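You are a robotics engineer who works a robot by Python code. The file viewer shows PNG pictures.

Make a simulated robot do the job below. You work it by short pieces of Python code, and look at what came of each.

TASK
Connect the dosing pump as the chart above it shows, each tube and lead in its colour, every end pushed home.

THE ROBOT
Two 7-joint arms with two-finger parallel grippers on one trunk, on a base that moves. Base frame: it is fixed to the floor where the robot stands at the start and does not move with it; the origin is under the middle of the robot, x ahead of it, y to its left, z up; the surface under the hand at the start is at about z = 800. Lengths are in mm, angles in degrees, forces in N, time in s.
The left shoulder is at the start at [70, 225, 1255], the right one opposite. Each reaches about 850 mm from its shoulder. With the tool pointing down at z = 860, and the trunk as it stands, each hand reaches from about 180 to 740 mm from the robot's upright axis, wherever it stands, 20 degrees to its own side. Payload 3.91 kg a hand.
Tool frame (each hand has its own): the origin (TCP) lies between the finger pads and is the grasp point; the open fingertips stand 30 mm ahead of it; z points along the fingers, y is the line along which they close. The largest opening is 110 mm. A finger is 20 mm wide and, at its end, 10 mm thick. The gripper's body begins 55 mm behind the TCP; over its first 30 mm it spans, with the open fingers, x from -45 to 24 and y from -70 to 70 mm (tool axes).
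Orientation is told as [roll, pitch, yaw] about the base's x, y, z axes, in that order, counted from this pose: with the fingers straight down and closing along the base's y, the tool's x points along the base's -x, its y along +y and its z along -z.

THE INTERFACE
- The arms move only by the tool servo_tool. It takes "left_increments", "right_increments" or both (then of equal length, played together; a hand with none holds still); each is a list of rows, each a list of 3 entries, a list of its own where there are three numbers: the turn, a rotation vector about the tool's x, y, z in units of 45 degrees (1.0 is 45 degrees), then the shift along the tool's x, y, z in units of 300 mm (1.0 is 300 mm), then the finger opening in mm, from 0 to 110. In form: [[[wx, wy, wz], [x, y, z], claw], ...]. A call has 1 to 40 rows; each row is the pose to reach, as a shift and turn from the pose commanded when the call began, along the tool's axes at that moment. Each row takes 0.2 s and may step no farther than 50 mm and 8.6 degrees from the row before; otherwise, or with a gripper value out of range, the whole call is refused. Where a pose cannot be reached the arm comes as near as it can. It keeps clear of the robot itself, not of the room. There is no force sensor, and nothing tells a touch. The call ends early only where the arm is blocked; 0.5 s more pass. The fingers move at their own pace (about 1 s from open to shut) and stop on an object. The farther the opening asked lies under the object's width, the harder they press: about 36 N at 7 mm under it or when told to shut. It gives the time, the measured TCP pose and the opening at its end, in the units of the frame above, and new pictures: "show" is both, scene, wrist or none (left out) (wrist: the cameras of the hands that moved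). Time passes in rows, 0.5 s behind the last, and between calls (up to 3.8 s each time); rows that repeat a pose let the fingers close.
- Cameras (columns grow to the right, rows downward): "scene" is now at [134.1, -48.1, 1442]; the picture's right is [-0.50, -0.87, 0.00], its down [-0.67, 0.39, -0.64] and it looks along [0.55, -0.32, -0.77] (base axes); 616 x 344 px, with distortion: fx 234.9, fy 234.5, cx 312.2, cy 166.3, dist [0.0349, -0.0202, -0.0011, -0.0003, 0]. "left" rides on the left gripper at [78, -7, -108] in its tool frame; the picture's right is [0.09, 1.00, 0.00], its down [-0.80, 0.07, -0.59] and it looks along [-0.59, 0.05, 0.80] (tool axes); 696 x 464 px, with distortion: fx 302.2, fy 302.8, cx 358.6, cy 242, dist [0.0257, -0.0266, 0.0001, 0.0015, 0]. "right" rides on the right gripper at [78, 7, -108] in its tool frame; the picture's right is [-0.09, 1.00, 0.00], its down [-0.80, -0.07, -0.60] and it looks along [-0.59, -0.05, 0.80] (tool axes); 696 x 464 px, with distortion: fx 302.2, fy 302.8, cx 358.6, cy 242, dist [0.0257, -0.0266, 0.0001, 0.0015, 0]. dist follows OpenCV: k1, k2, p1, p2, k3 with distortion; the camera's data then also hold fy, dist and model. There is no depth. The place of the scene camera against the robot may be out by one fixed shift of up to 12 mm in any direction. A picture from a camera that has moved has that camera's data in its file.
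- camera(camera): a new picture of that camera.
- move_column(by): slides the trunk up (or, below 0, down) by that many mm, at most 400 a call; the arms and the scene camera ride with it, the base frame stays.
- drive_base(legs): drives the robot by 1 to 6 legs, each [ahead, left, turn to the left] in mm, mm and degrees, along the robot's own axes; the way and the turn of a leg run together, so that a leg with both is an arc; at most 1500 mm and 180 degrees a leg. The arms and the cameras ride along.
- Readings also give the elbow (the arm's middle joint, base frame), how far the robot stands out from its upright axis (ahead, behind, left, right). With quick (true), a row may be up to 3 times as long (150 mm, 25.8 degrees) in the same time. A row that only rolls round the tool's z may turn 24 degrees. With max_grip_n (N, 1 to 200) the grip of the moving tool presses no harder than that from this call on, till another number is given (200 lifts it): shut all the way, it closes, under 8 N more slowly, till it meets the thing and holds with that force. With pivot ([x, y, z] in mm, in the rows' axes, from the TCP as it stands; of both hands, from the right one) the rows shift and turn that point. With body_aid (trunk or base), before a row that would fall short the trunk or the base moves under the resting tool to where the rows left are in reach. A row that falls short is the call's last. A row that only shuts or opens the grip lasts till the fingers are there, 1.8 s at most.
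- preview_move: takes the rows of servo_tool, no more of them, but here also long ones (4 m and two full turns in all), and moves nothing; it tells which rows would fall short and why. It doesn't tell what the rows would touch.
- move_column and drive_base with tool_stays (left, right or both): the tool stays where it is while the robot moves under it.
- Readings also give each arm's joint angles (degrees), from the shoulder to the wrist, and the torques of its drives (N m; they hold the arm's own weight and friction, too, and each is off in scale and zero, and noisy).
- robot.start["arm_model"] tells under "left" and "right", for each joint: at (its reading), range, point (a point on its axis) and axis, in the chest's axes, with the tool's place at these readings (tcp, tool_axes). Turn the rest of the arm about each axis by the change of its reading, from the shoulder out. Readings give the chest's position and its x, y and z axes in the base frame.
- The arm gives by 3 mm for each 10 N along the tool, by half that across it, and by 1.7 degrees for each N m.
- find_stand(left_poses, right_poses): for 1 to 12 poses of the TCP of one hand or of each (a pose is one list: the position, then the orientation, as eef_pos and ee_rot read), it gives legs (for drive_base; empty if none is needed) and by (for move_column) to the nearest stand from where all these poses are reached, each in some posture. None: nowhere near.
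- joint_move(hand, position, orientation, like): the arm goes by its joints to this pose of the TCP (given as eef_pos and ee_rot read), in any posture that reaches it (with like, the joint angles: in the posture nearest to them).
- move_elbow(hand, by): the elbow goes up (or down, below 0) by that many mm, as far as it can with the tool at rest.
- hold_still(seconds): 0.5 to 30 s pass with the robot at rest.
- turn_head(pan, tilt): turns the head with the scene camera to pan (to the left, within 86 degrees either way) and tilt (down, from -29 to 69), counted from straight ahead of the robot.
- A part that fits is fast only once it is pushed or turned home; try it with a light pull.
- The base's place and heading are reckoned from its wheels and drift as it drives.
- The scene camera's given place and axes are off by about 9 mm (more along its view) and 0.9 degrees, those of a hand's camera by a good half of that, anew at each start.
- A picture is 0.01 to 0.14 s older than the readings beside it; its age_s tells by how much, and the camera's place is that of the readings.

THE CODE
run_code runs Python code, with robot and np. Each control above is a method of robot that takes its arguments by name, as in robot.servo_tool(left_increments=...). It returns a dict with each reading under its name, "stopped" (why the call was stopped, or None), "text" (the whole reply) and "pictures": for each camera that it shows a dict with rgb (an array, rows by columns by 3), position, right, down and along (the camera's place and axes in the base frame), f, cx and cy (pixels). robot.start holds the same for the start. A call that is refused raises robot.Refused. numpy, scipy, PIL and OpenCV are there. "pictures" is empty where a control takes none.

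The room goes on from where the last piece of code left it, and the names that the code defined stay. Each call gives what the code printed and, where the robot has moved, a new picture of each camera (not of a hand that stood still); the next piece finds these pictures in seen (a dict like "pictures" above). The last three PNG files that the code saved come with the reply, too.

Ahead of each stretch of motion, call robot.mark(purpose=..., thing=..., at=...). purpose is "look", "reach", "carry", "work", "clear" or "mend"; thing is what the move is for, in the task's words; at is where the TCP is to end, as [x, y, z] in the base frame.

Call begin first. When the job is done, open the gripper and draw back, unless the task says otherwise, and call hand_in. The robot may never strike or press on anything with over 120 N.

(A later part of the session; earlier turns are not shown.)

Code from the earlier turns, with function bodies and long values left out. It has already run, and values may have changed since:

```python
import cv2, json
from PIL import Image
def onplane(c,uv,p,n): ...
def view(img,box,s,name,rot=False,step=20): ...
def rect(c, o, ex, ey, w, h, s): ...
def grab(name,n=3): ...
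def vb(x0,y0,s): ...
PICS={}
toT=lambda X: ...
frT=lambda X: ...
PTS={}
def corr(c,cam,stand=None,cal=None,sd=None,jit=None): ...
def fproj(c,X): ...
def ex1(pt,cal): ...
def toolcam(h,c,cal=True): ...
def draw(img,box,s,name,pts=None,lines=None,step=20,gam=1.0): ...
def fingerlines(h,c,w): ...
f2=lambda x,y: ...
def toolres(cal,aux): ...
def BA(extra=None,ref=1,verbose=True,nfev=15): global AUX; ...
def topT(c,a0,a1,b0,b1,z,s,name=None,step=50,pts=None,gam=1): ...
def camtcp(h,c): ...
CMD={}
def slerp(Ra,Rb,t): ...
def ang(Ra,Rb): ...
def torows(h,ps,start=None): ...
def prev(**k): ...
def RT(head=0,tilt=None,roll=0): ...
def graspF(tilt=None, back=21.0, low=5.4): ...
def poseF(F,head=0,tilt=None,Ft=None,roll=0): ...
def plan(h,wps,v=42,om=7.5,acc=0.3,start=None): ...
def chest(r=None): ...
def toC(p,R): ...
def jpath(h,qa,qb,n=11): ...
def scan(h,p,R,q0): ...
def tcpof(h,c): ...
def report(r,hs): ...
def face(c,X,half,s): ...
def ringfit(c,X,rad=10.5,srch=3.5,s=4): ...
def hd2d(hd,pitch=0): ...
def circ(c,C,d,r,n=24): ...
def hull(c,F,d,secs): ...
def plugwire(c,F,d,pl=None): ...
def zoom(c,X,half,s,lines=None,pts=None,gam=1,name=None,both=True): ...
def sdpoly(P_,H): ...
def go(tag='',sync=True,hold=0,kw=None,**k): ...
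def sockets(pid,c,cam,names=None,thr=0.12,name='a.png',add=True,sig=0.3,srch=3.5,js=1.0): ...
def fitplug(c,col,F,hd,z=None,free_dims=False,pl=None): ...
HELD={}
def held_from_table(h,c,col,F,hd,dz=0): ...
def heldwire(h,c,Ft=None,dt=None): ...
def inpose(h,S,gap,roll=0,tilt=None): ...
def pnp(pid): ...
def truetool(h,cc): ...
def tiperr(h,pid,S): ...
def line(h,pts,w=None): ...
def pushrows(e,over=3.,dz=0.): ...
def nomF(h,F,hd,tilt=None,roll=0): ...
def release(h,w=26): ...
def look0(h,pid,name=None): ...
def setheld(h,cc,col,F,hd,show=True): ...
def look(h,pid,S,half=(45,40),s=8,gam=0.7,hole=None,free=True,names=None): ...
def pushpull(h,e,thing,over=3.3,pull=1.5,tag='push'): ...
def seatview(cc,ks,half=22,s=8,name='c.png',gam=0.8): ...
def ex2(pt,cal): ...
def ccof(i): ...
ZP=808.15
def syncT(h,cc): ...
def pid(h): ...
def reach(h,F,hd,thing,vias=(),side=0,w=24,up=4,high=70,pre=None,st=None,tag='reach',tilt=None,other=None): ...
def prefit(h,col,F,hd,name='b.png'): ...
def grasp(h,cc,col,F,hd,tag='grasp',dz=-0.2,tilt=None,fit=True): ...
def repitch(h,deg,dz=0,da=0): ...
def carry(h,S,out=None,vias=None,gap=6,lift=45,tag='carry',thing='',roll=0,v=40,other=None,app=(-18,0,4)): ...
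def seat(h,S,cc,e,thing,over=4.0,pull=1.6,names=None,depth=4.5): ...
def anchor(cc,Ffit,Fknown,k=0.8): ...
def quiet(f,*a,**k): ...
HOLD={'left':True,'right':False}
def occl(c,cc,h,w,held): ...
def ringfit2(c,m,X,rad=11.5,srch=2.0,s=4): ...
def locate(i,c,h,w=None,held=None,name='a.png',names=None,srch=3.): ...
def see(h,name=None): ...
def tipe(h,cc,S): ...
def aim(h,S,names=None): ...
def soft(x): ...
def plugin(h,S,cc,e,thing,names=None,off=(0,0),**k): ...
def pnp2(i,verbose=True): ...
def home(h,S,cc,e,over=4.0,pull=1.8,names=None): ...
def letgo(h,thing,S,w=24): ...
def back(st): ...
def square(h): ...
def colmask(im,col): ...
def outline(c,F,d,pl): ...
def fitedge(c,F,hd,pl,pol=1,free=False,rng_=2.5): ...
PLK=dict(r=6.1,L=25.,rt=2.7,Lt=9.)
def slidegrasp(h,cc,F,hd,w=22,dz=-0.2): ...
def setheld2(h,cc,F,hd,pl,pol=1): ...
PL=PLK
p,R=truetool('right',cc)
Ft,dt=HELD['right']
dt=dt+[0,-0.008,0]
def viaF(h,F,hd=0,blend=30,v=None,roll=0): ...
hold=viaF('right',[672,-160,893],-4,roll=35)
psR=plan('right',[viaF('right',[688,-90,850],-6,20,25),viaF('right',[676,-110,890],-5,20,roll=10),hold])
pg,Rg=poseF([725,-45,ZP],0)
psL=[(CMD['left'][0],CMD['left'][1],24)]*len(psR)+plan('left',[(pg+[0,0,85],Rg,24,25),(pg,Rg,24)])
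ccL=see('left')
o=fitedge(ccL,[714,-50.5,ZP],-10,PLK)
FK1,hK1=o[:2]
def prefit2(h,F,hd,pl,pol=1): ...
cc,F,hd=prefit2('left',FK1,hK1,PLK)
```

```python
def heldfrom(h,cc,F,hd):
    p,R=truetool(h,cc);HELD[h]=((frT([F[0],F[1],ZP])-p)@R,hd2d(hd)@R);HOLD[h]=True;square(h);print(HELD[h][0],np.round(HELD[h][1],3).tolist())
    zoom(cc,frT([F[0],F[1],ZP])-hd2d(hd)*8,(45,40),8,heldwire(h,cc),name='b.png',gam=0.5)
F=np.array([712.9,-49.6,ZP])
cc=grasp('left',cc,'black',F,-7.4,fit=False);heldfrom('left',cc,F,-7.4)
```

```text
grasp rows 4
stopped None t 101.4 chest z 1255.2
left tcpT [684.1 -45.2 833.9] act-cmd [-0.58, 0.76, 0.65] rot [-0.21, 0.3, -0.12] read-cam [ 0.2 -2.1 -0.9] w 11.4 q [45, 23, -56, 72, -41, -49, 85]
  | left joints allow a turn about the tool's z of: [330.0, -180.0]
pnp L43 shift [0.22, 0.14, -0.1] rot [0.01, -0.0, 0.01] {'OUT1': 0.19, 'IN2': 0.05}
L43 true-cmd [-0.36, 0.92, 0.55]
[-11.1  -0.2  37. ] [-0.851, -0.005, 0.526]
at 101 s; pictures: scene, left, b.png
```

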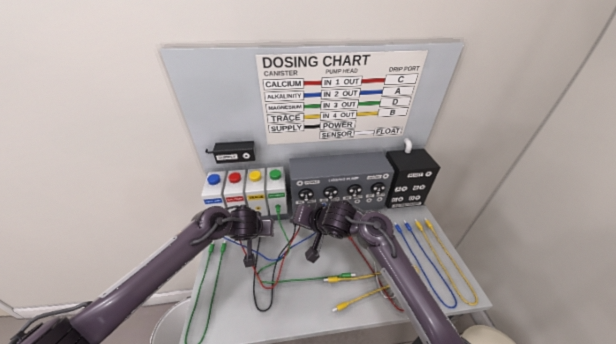

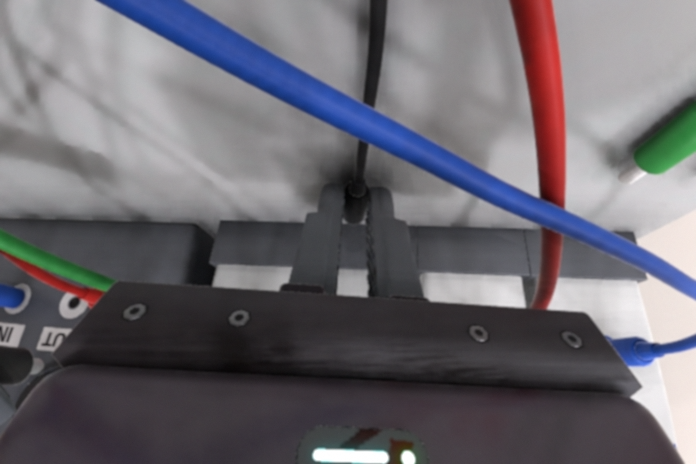

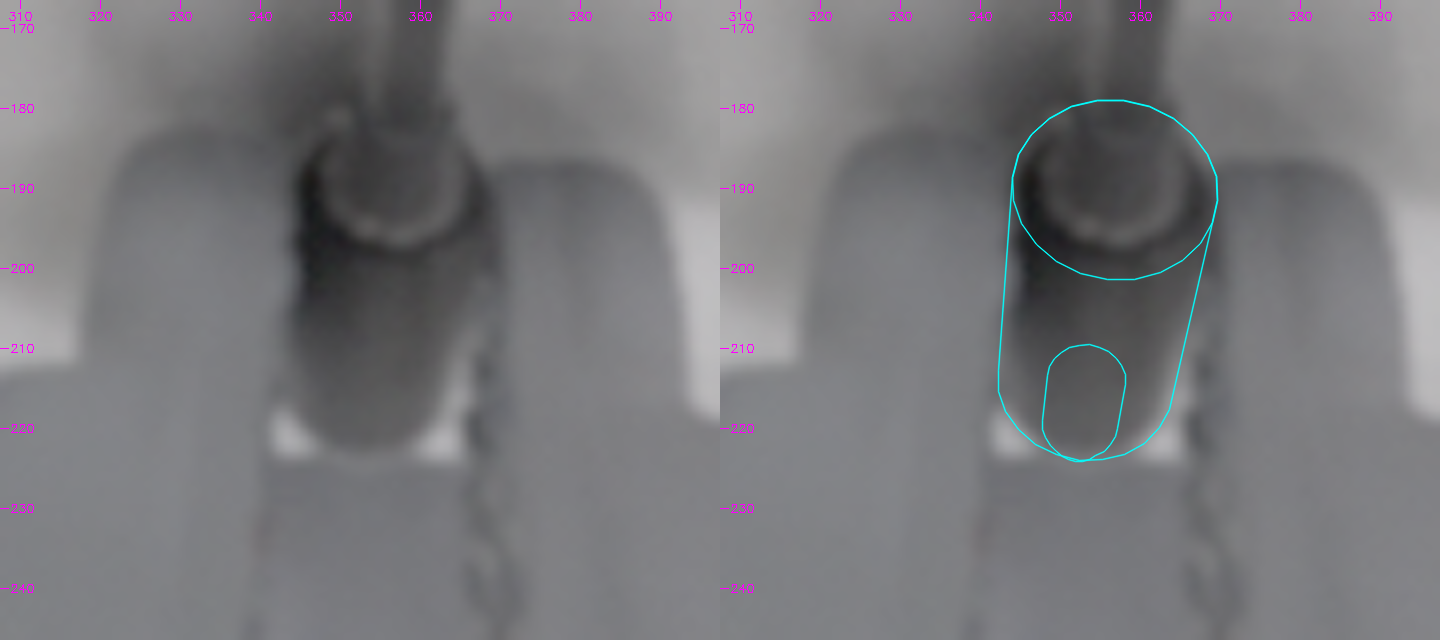

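```python
repitch('left',0,dz=-0.15);syncT('left',cc)
ccR=see('right');syncT('right',ccR)
pR1,RR1=inpose('right',PTS['POWER'],6,roll=12)
psR=plan('right',[viaF('right',[690,-184,950],0,25,roll=20),(pR1+frT([-12,0,0]),RR1,2,8,20),(pR1,RR1,2,0,10)],v=22,om=5)
pL1,RL1=inpose('left',PTS['SUPPLY'],10)
psL=plan('left',[viaF('left',[708,-42,870],-5,25),viaF('left',[712,-28,1015],0,35),viaF('left',[765,-28,1032],0,15,22),(pL1,RL1,2,0,10)],v=32)
psR=[(CMD['right'][0],CMD['right'][1],2)]*2+psR
robot.mark(purpose="carry",thing="black lead",at=pL1.tolist())
r=go('upK',sync=False,left=psL,right=psR)
ccR,eR=aim('right','POWER');Image.open('b.png').save('c.png')
ccL,eL=aim('left','SUPPLY')
```

```text
held now [-11.   -0.2  37.2] [-0.851, -0.005, 0.526]
pnp R16 shift [1.89, 0.89, 1.67] rot [-0.02, -0.09, 0.09] {'MAG': 0.16, 'OUT1': 0.02, 'IN2': 0.25, 'IN4': 0.07}
R16 true-cmd [-0.53, -1.12, -0.54]
upK rows 14
stopped None t 105.4 chest z 1256.8
left tcpT [ 770.   -25.1 1057.9] act-cmd [2.05, 2.34, 0.28] rot [-0.06, 0.21, -0.21] read-cam [-1.6 -2.  -1.5] w 11.4 q [83, 18, -68, 57, -74, -34, 116]
right tcpT [ 698.5 -190.7  990.1] act-cmd [-0.28, -1.51, -0.69] rot [-0.21, 0.05, -0.21] read-cam [-0.1  0.9  0.6] w 11.1 q [40, 4, -19, 80, -62, -73, 86]
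  | left joints allow a turn about the tool's z of: [330.0, -220.0]
  | right joints allow a turn about the tool's z of: [160.0, -350.0]
pnp R17 shift [0.46, 1.15, 1.36] rot [0.09, -0.11, 0.05] {'ALK': 0.25, 'CALC': 0.25, 'TRACE': 0.06, 'MAG': 0.19, 'IN1': 0.49, 'OUT1': 0.01, 'IN2': 0.33, 'OUT2': 0.05, 'IN3': 0.11, 'OUT3': 0.08, 'IN4': 0.09, 'POWER': 1.5}
socket-tip POWER [5.7, 0.39, -0.96] socket-F [14.7, 0.3, -0.96] yaw -0.6 pitch -0.0 n 12
pnp L44 shift [-0.32, -1.85, -1.22] rot [-0.02, 0.03, -0.04] {'SUPPLY': 0.11}
socket-tip SUPPLY [8.41, -0.16, 1.17] socket-F [17.41, -0.25, 1.13] yaw -0.5 pitch -0.2 n 1
at 105 s; pictures: scene, right, left, c.png, a.png, b.png
```

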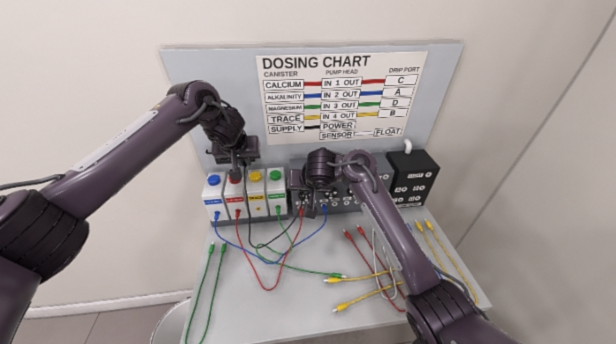

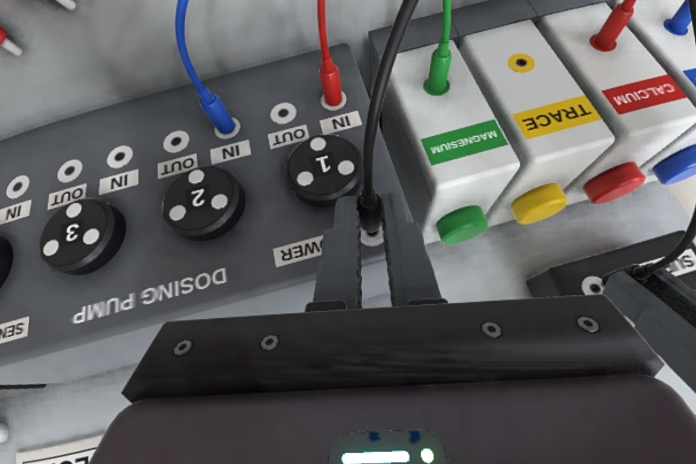

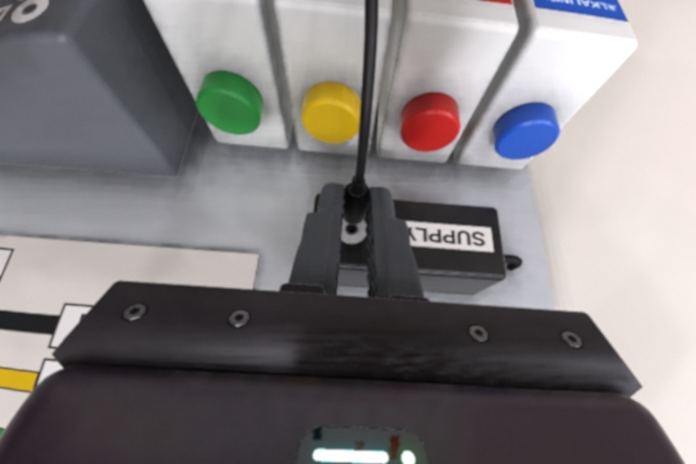

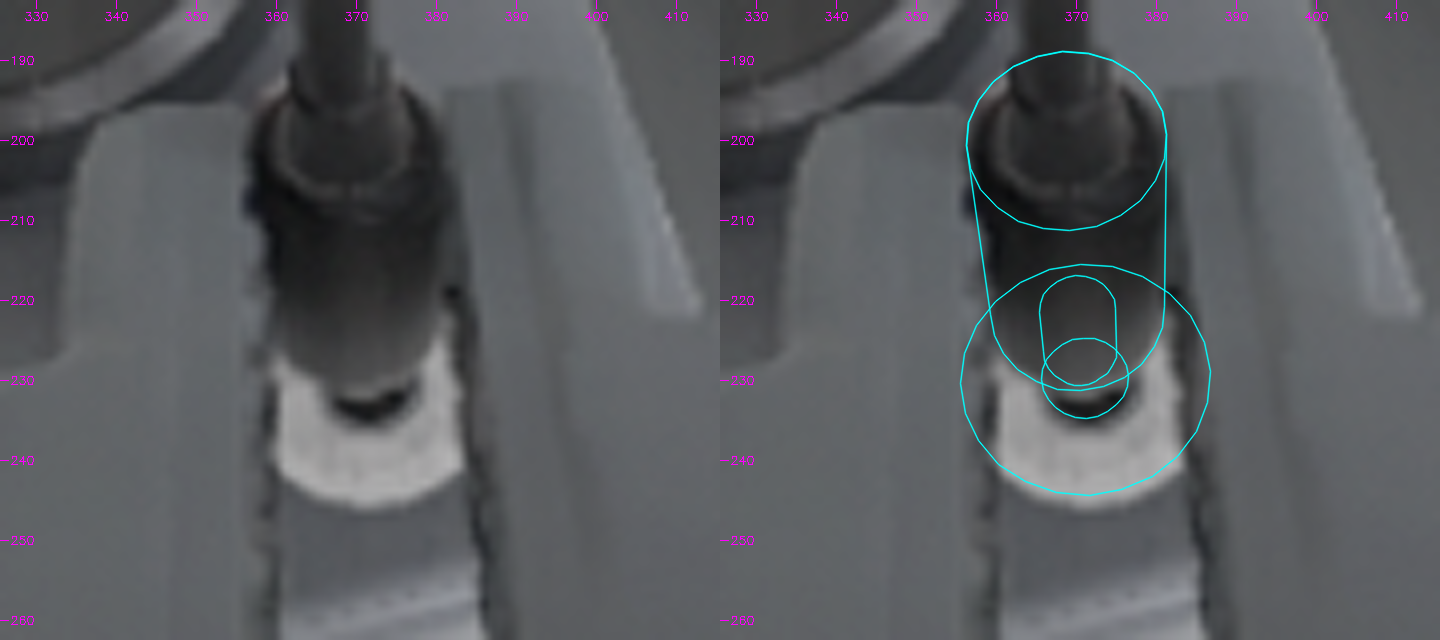

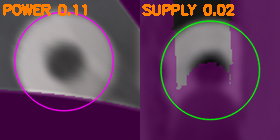

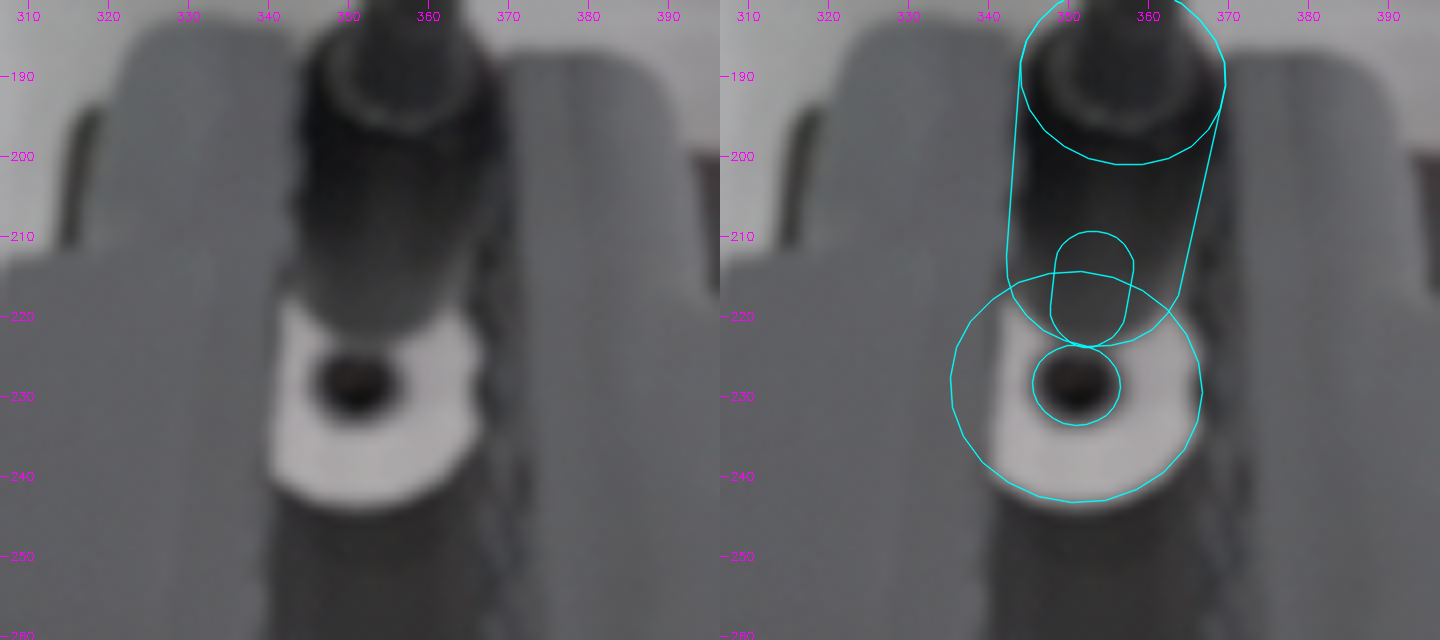

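```python
c17=ccof('R17');Xp=onplane(c17,PICS['R17']['obs']['POWER'],PTS['POWER'],frT([1,0,0]));print(toT(Xp-PTS['POWER']))
for i in('L39','L40','L41'): print(i,toT(onplane(ccof(i),PICS[i]['obs']['POWER'],PTS['POWER'],frT([1,0,0]))-PTS['POWER']))
p,R=truetool('left',ccL);Fl=p+R@HELD['left'][0];dl=R@HELD['left'][1];n=frT([1,0,0])
zoom(c17,PTS['SUPPLY']-n*18,(55,35),6,plugwire(c17,Fl,dl,PLK)+[circ(c17,PTS['SUPPLY'],n,9.5),circ(c17,PTS['SUPPLY'],n,3.3)],name='a.png',gam=0.6)
o=ringfit2(c17,occl(c17,c17,'right',11.1,True),PTS['SUPPLY'],srch=3)
print(None if o is None else (toT(o[0]-PTS['SUPPLY']),o[1],o[4],fproj(c17,o[0])))
```

```text
[0.  0.2 1. ]
L39 [-0.  0.  0.]
L40 [-0.  0.  0.]
L41 [-0.   0.1  0.2]
(array([ 0. ,  0.2, -0.8]), np.float64(0.2581204046842845), np.float64(0.5176025890466684), array([[593.9, 287.1]]))
at 105 s; pictures: a.png
```

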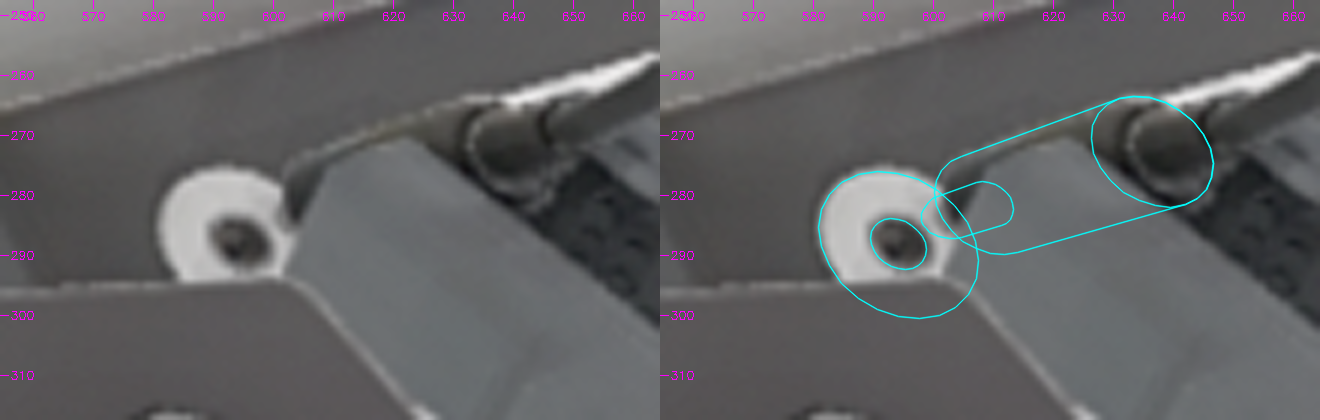

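```python
PTS['POWER']=PTS['POWER']+frT([0,0.2,0.95]);PTS['SENSOR']=PTS['SENSOR']+[0,0,0.95]
def seat(h,S,cc,e,thing,over=4.0,pull=1.8,names=None,depth=4.5):
    robot.mark(purpose="work",thing=thing,at=(CMD[h][0]+frT([e[0]+PL['Lt'],e[1],e[2]])).tolist())
    syncT(h,cc);a0,b,z=e
    A=np.r_[np.linspace(0,max(a0,0),3)[1:] if a0>2 else [],max(a0,0)+np.array([1.5,3,depth])]
    r=go('enter',sync=False,**{h:line(h,[[a,b,z] for a in A])})
    cc,e=aim(h,S,names);give=toT(CMD[h][0]-truetool(h,cc)[0])[0];gap=e[0]+PL['Lt'];print('ENTERED gap %.2f give %.2f'%(gap,give))
    if e[0]>-2.7 or give>2.2 or r['stopped']: print('NOT IN, stopping');return cc,e,False
    return home(h,S,cc,e,over,pull,names)
ccR=pnp2('R17');eR=tipe('right',ccR,'POWER')
cc,e,ok=quiet(plugin,'right','POWER',ccR,eR,'black lead');print(ok)
```

```text
pnp R17 shift [0.6, 1.19, 1.52] rot [0.08, -0.06, 0.05] {'ALK': 0.24, 'CALC': 0.25, 'TRACE': 0.06, 'MAG': 0.17, 'IN1': 0.51, 'OUT1': 0.03, 'IN2': 0.35, 'OUT2': 0.04, 'IN3': 0.11, 'OUT3': 0.07, 'IN4': 0.07, 'POWER': 0.1}
socket-tip POWER [5.62, 0.57, -0.02] socket-F [14.62, 0.47, -0.04] yaw -0.6 pitch -0.1 n 12
socket-tip POWER [0.89, -0.64, 0.92] socket-F [9.89, -0.74, 0.91] yaw -0.6 pitch -0.1 n 12
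MOUTH [0.89, -0.64, 0.92]
socket-tip POWER [-2.99, 0.06, -0.08] socket-F [6.01, -0.01, -0.12] yaw -0.5 pitch -0.3 n 12
ENTERED gap 6.01 give 1.41
socket-tip POWER [-9.1, 0.01, 0.04] socket-F [-0.11, -0.03, -0.05] yaw -0.3 pitch -0.6 n 10
PUSHED gap -0.10 give 3.75
socket-tip POWER [-8.97, 0.05, -0.02] socket-F [0.03, -0.04, -0.0] yaw -0.6 pitch 0.1 n 10
PULLED gap 0.03 moved 0.13 stretch 1.35
True
at 109 s; pictures: scene, right, c.png, a.png, b.png
```

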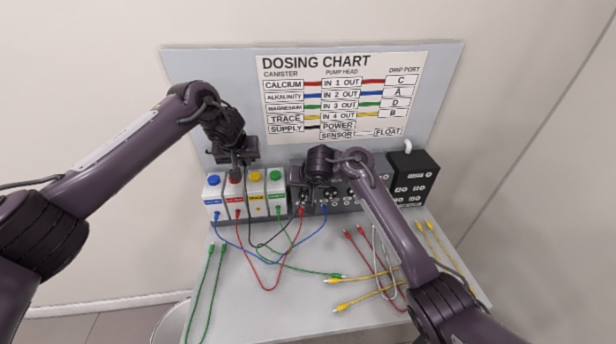

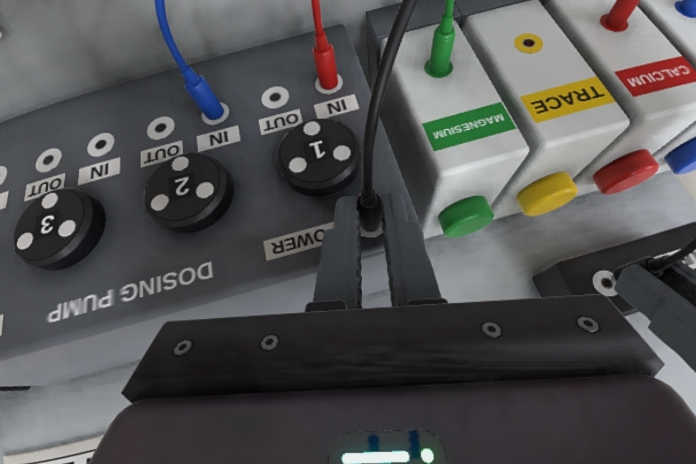

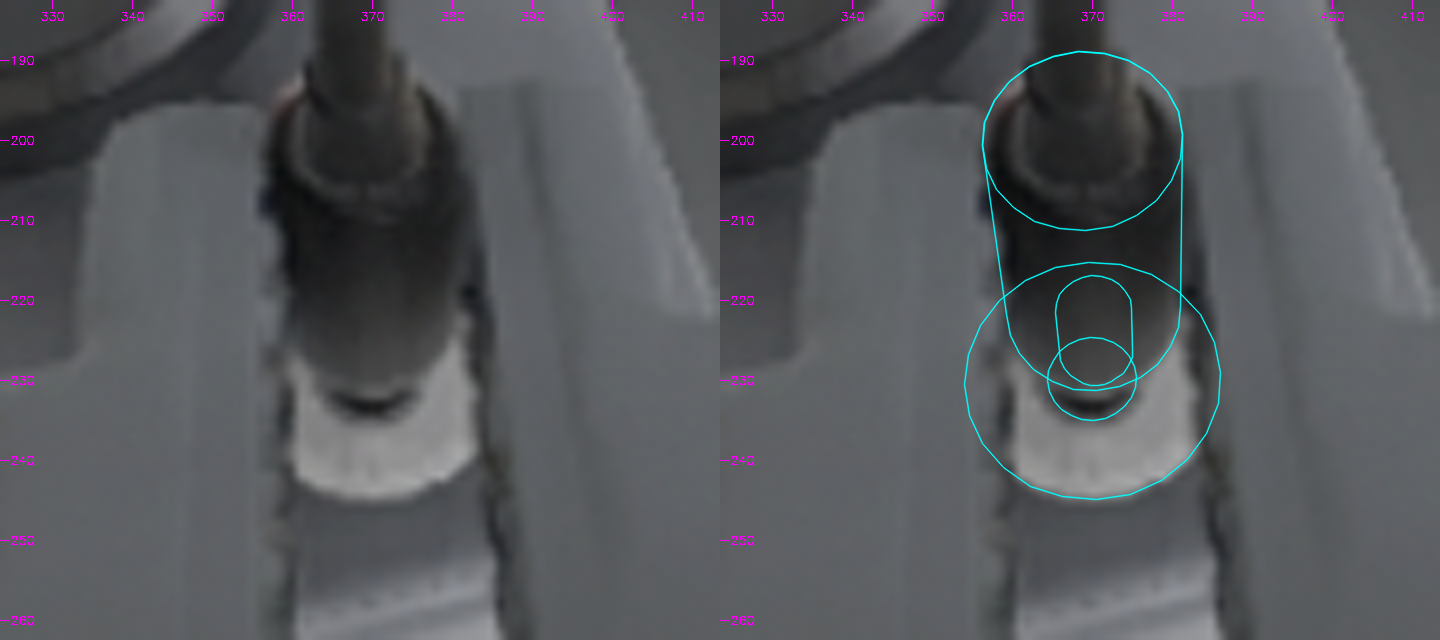

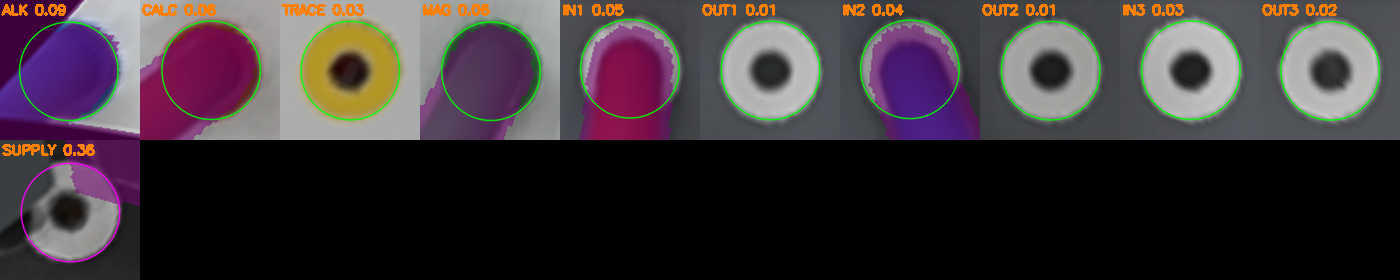

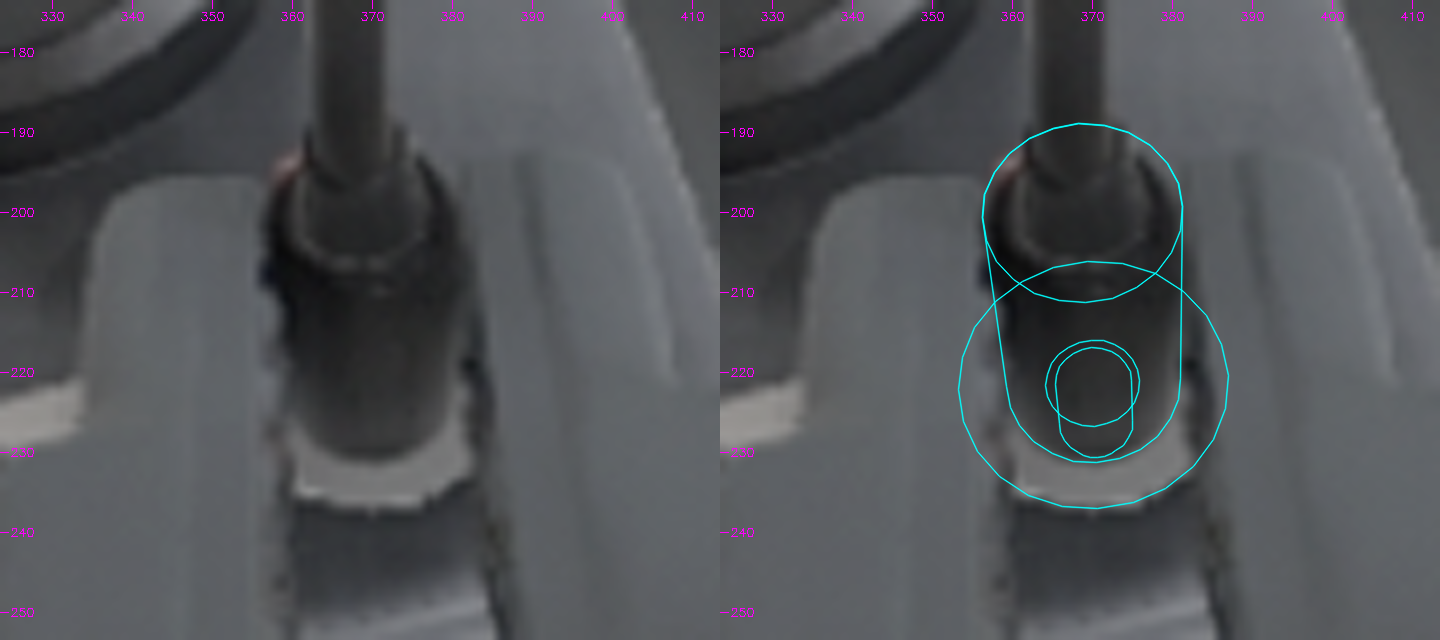

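```python
PATCH={}
def addpatch(name,cc,X,half=(9,9)):
    PTS[name]=np.array(X);PATCH[name]=(half,patchim(cc,X,half,0))
def patchim(cc,X,half,m,s=3):
    return rect(cc,np.array(X)+frT([0,half[0]+m,half[1]+m]),frT([0,-1,0]),[0,0,-1],2*(half[0]+m),2*(half[1]+m),s).astype('f4').mean(2)
def patchfit(cc,name,m=4,s=3):
    half,T=PATCH[name];I=patchim(cc,PTS[name],half,m);Rr=cv2.matchTemplate(I,T,cv2.TM_CCOEFF_NORMED);y,x=np.unravel_index(Rr.argmax(),Rr.shape)
    if min(x,y)==0 or x==Rr.shape[1]-1 or y==Rr.shape[0]-1 or Rr.max()<0.85: return None
    f=lambda a,b,c:0.5*(a-c)/(a-2*b+c)
    dx=(x+f(*Rr[y,x-1:x+2]))/s-m;dy=(y+f(*Rr[y-1:y+2,x]))/s-m
    return fproj(cc,PTS[name]+frT([0,-dx,-dy]))[0]
_locate=locate
def locate(i,c,h,w=None,held=None,name='a.png',names=None,srch=3.):
    cc=_locate(i,c,h,w,held,name,names,srch);d=PICS[i];n=0
    for k in PATCH:
        if k in USEP:
            uv=patchfit(cc,k)
            if uv is not None: d['obs'][k]=uv;d['osig'][k]=0.12;n+=1
    return pnp2(i) if n else cc
c44=dict(ccof('L44'));v=PTS['SUPPLY']-c44['position'];c44['position']=c44['position']-v/np.linalg.norm(v)*1.0
for nm,uv in(('lab1',(478,238)),('lab2',(440,237))):
    X=onplane(c44,uv,PTS['SUPPLY'],frT([1,0,0]));addpatch(nm,c44,X,(10,10));print(toT(X))
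USEP={'lab1','lab2'}
pre,st=letgo('right','black lead','POWER')
psR=pre+plan('right',[(st[0]+st[1]@[0,0,-38]+frT([-5,-8,0]),st[1],24,0,20)],start=st)
robot.mark(purpose="clear",thing="black lead",at=psR[-1][0].tolist())
r=go('relK2',sync=False,right=psR)
ccL,eL=aim('left','SUPPLY');syncT('left',ccL)
robot.mark(purpose="work",thing="black lead",at=(CMD['left'][0]+frT([eL[0]+9,eL[1],eL[2]])).tolist())
a=eL[0]-0.8;b,z=soft(eL[1]),soft(eL[2])
r=go('mouth',sync=False,left=line('left',[[a*.4,b*.7,z*.7],[a*.8,b,z],[a,b,z]]))
ccL,eL=aim('left','SUPPLY')
USEP=set();ccR=see('right');USEP={'lab1','lab2'}
p,R=truetool('left',ccL);Fl=p+R@HELD['left'][0];dl=R@HELD['left'][1];n=frT([1,0,0])
zoom(ccR,PTS['SUPPLY']-n*18,(55,35),6,plugwire(ccR,Fl,dl,PLK)+[circ(ccR,PTS['SUPPLY'],n,9.5),circ(ccR,PTS['SUPPLY'],n,3.3)],name='c.png',gam=0.6);
```

```text
[ 815.8   50.8 1031.4]
[ 815.8   27.  1032.8]
relK2 rows 6
stopped None t 112.0 chest z 1253.8
right tcpT [ 687.3 -204.  1021.4] act-cmd [-0.7, -0.85, -1.19] rot [0.07, -0.16, -0.01] read-cam [ 0.9  1.3 -0.5] w 24.1 q [39, -3, -6, 84, -74, -82, 87]
  | right joints allow a turn about the tool's z of: [190.0, -350.0]
pnp L45 shift [0.46, -0.86, 0.17] rot [0.02, -0.02, -0.03] {'POWER': 0.06, 'SUPPLY': 0.12}
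pnp L45 shift [0.25, -0.88, 0.25] rot [0.03, -0.03, 0.01] {'POWER': 0.09, 'SUPPLY': 0.28, 'lab1': 0.03, 'lab2': 0.02}
socket-tip SUPPLY [8.84, -0.01, 0.97] socket-F [17.84, -0.09, 0.93] yaw -0.5 pitch -0.3 n 4
mouth rows 3
stopped None t 112.9 chest z 1253.7
left tcpT [ 777.2  -26.8 1058.3] act-cmd [-0.1, 0.37, 0.91] rot [-0.15, 0.3, -0.29] read-cam [-0.2 -1.1 -1.4] w 11.4 q [84, 16, -68, 53, -73, -34, 114]
  | left joints allow a turn about the tool's z of: [330.0, -220.0]
pnp L46 shift [-0.27, -0.94, -0.88] rot [-0.01, 0.02, -0.02] {'SUPPLY': 0.06}
pnp L46 shift [-0.48, -0.75, -0.4] rot [0.03, 0.02, -0.04] {'SUPPLY': 0.77, 'lab1': 0.05, 'lab2': 0.09}
socket-tip SUPPLY [1.4, 0.53, -0.03] socket-F [10.4, 0.44, -0.08] yaw -0.6 pitch -0.3 n 3
pnp R22 shift [0.41, 1.4, 1.05] rot [0.03, -0.07, -0.15] {'CALC': 0.19, 'TRACE': 0.1, 'MAG': 0.19, 'IN1': 0.5, 'OUT1': 0.02, 'IN2': 0.21, 'OUT2': 0.06, 'IN3': 0.14, 'OUT3': 0.02, 'IN4': 0.05, 'OUT4': 0.15, 'POWER': 0.16}
R22 true-cmd [-0.21, 0.36, 0.05]
at 113 s; pictures: scene, right, left, a.png, b.png, c.png
```

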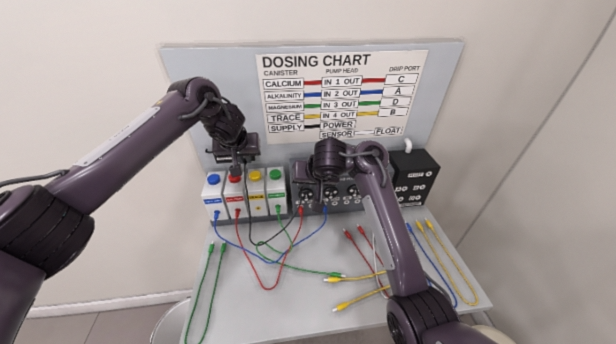

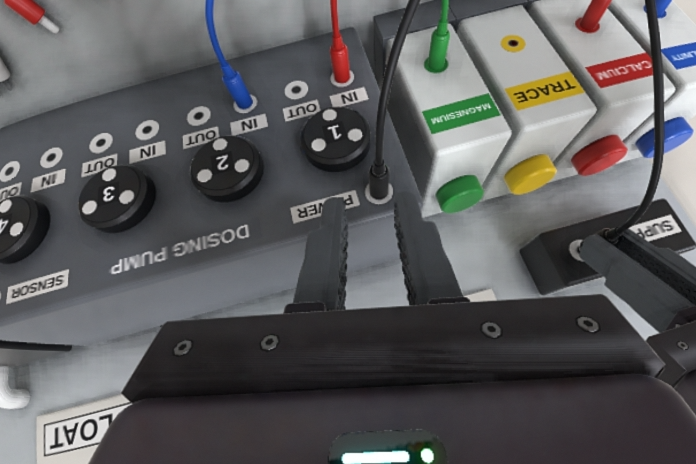

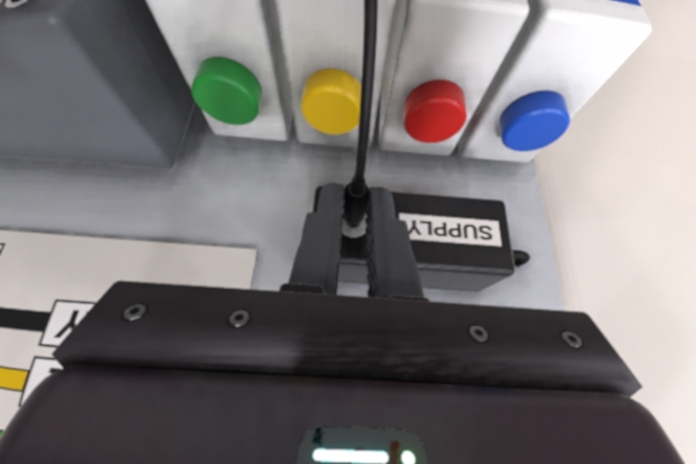

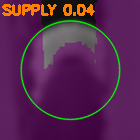

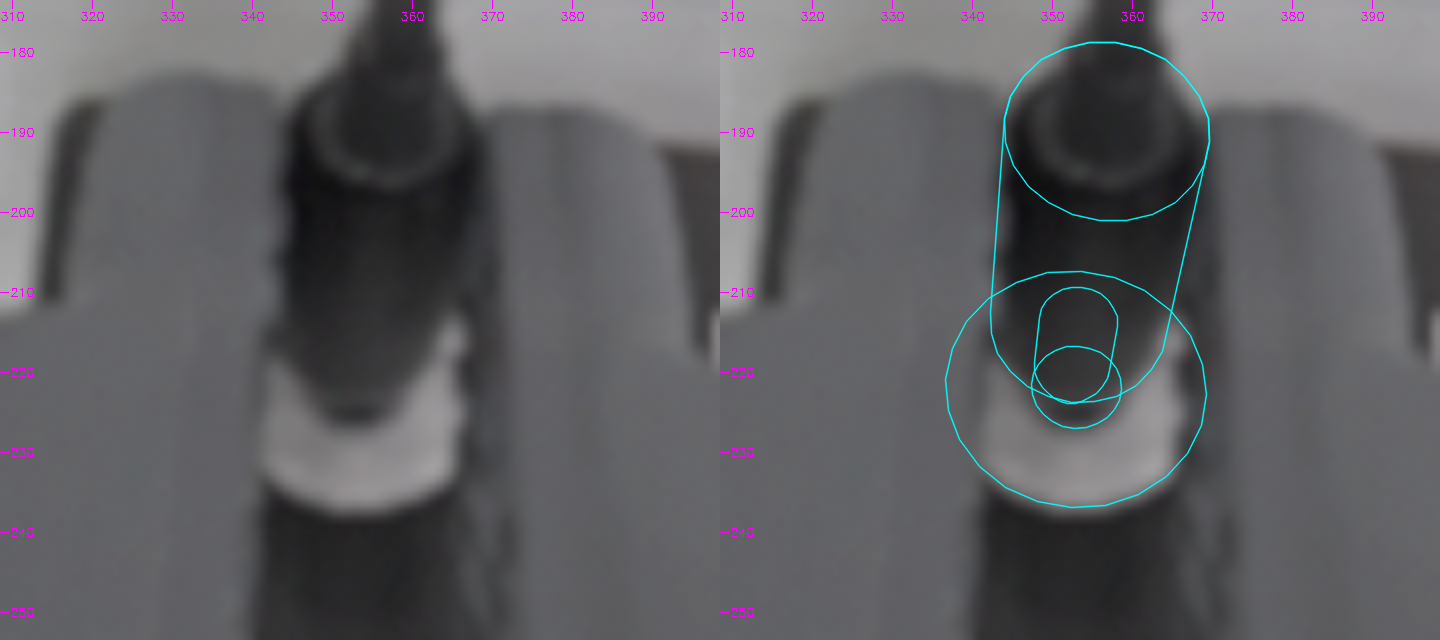

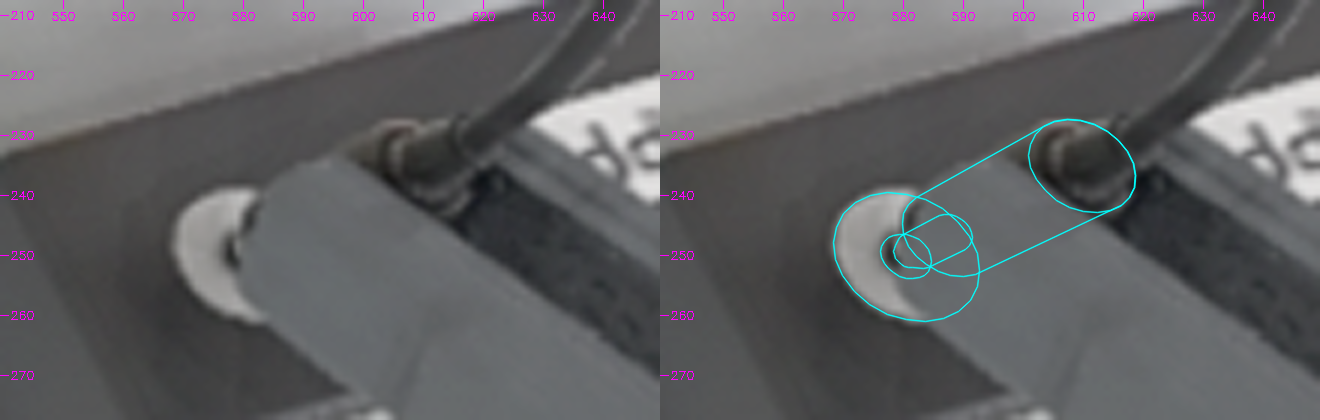

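```python
cc,e,ok=quiet(plugin,'left','SUPPLY',ccL,eL+[0,-0.1,0.15],'black lead');print(ok)
USEP=set();ccR=see('right')
p,R=truetool('left',cc);Fl=p+R@HELD['left'][0];dl=R@HELD['left'][1];n=frT([1,0,0])
zoom(ccR,PTS['SUPPLY']-n*18,(55,35),6,plugwire(ccR,PTS['SUPPLY'],n,PLK)[:2]+[circ(ccR,PTS['SUPPLY'],n,9.5)],name='c.png',gam=0.6);
SC=grab('scene');view(SC['rgb'],(180,150,400,344),6,'a.png')
```

```text
MOUTH [1.4, 0.43, 0.12]
socket-tip SUPPLY [-2.5, -0.31, 0.24] socket-F [6.5, -0.42, 0.14] yaw -0.7 pitch -0.6 n 2
ENTERED gap 6.50 give 1.86
NOT IN, stopping
False
pnp R23 shift [0.35, 1.33, 1.0] rot [0.04, -0.08, -0.14] {'CALC': 0.24, 'TRACE': 0.12, 'MAG': 0.22, 'IN1': 0.54, 'OUT1': 0.04, 'IN2': 0.37, 'OUT2': 0.04, 'IN3': 0.17, 'OUT3': 0.07, 'IN4': 0.03, 'OUT4': 0.1, 'POWER': 0.17}
R23 true-cmd [-0.72, 0.07, 0.25]
at 114 s; pictures: scene, left, b.png, c.png, a.png
```

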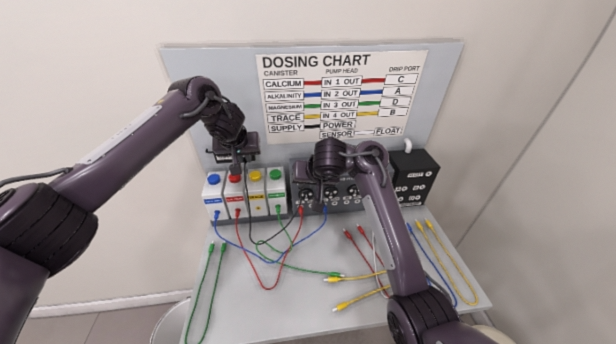

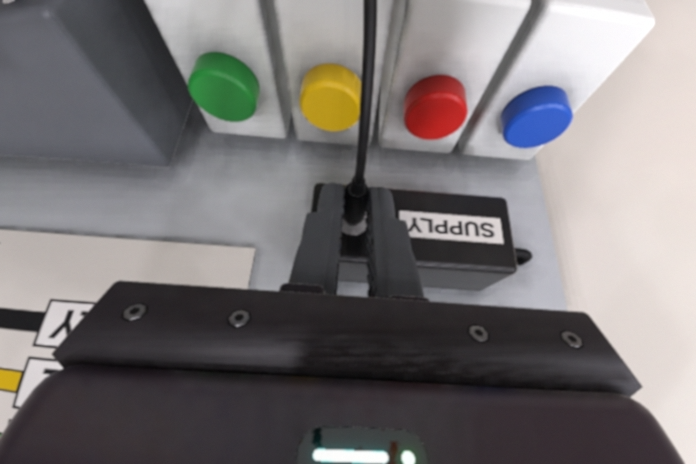

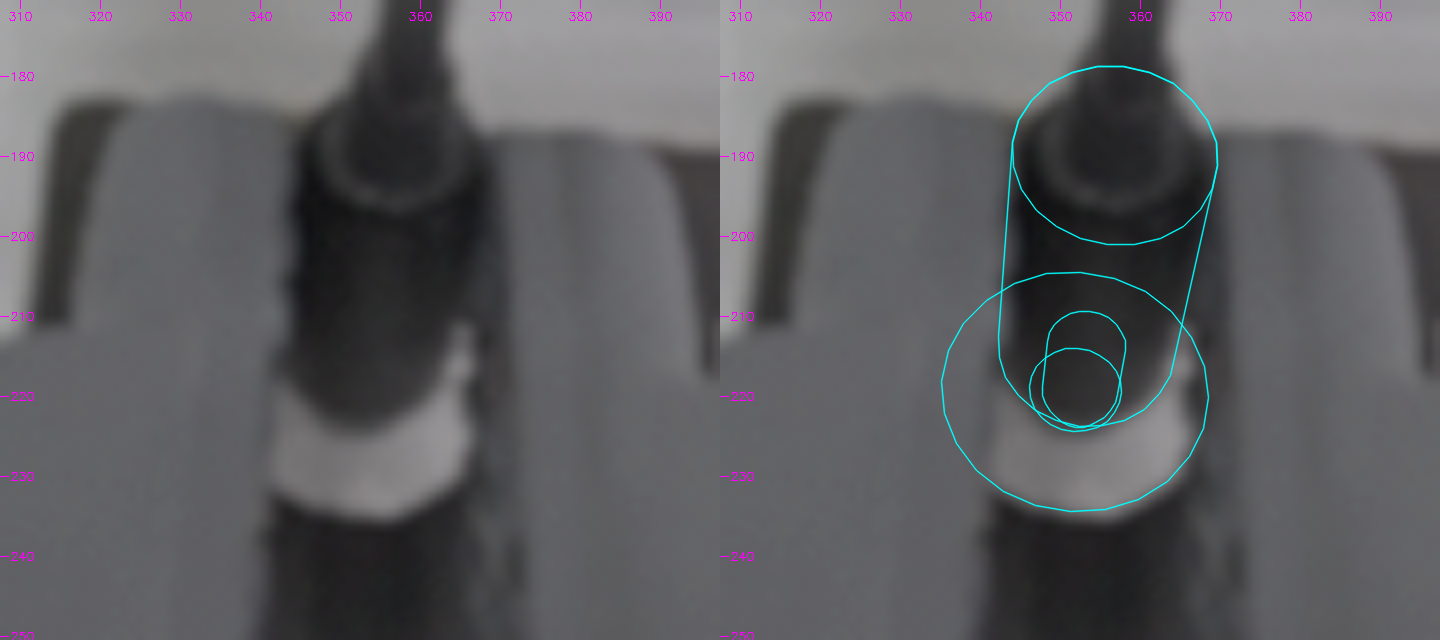

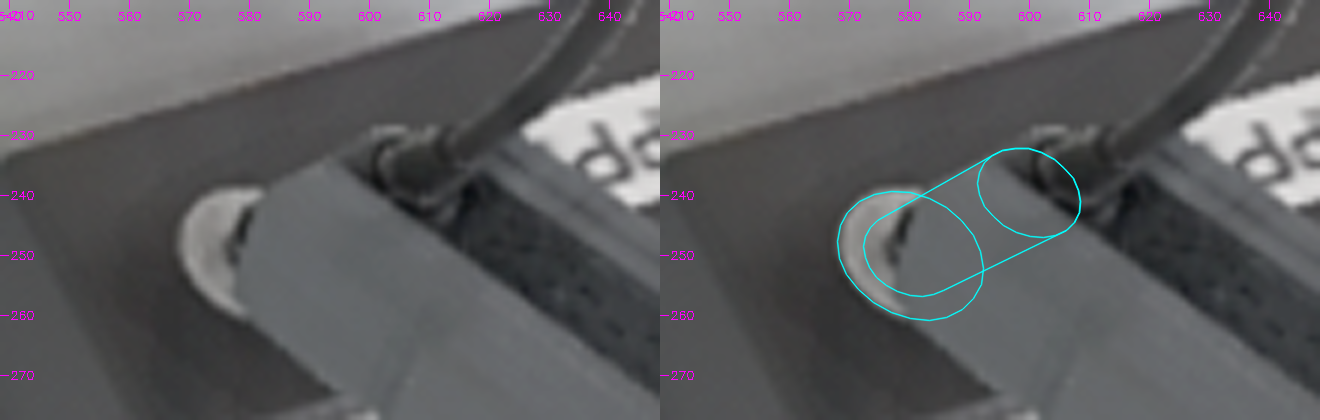

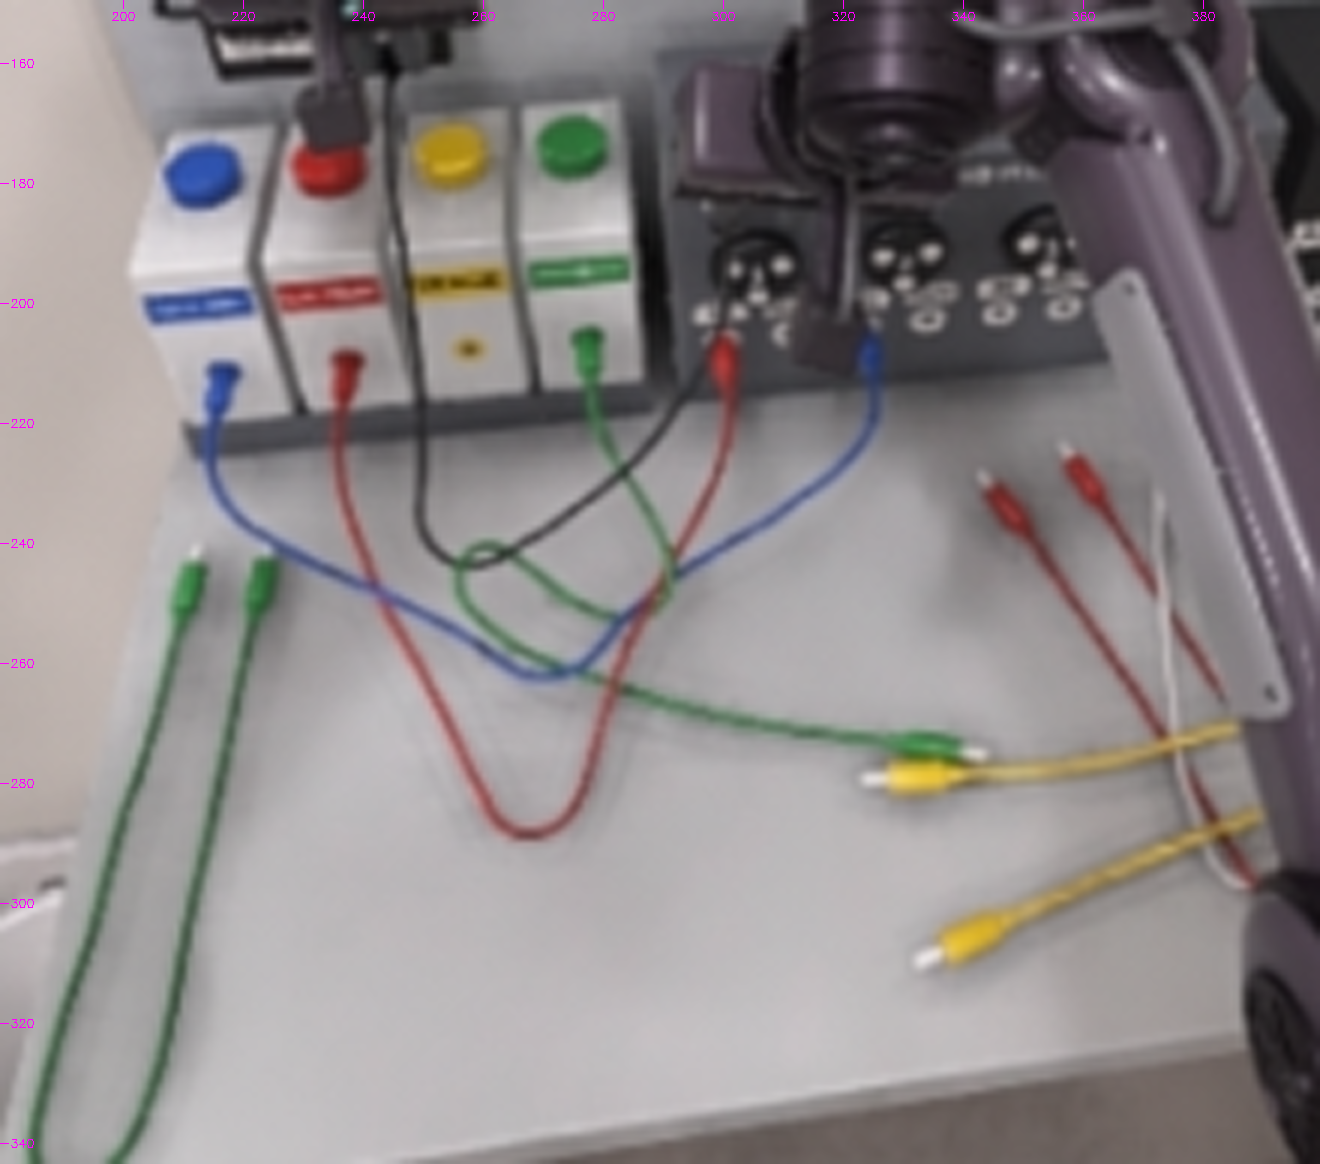

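```python
USEP={'lab1','lab2'}
cc,e,ok=quiet(home,'left','SUPPLY',cc,e);print(ok)
USEP=set();ccR=see('right');n=frT([1,0,0])
zoom(ccR,PTS['SUPPLY']-n*18,(55,35),6,plugwire(ccR,PTS['SUPPLY'],n,PLK)[:2]+[circ(ccR,PTS['SUPPLY'],n,9.5)],name='c.png',gam=0.6);
```

```text
socket-tip SUPPLY [-9.05, -0.18, 0.29] socket-F [-0.05, -0.28, 0.14] yaw -0.6 pitch -0.9 n 2
PUSHED gap -0.05 give 3.81
socket-tip SUPPLY [-9.17, -0.2, 0.27] socket-F [-0.17, -0.27, 0.24] yaw -0.4 pitch -0.2 n 2
PULLED gap -0.17 moved -0.13 stretch 1.59
True
pnp R24 shift [-0.37, 1.49, 1.68] rot [0.08, -0.09, -0.01] {'CALC': 0.26, 'TRACE': 0.1, 'MAG': 0.24, 'IN1': 0.46, 'OUT1': 0.04, 'IN2': 0.34, 'OUT2': 0.04, 'IN3': 0.16, 'OUT3': 0.09, 'IN4': 0.02, 'OUT4': 0.11, 'POWER': 0.16}
R24 true-cmd [0.92, -0.31, -0.5]
at 116 s; pictures: scene, left, b.png, c.png
```

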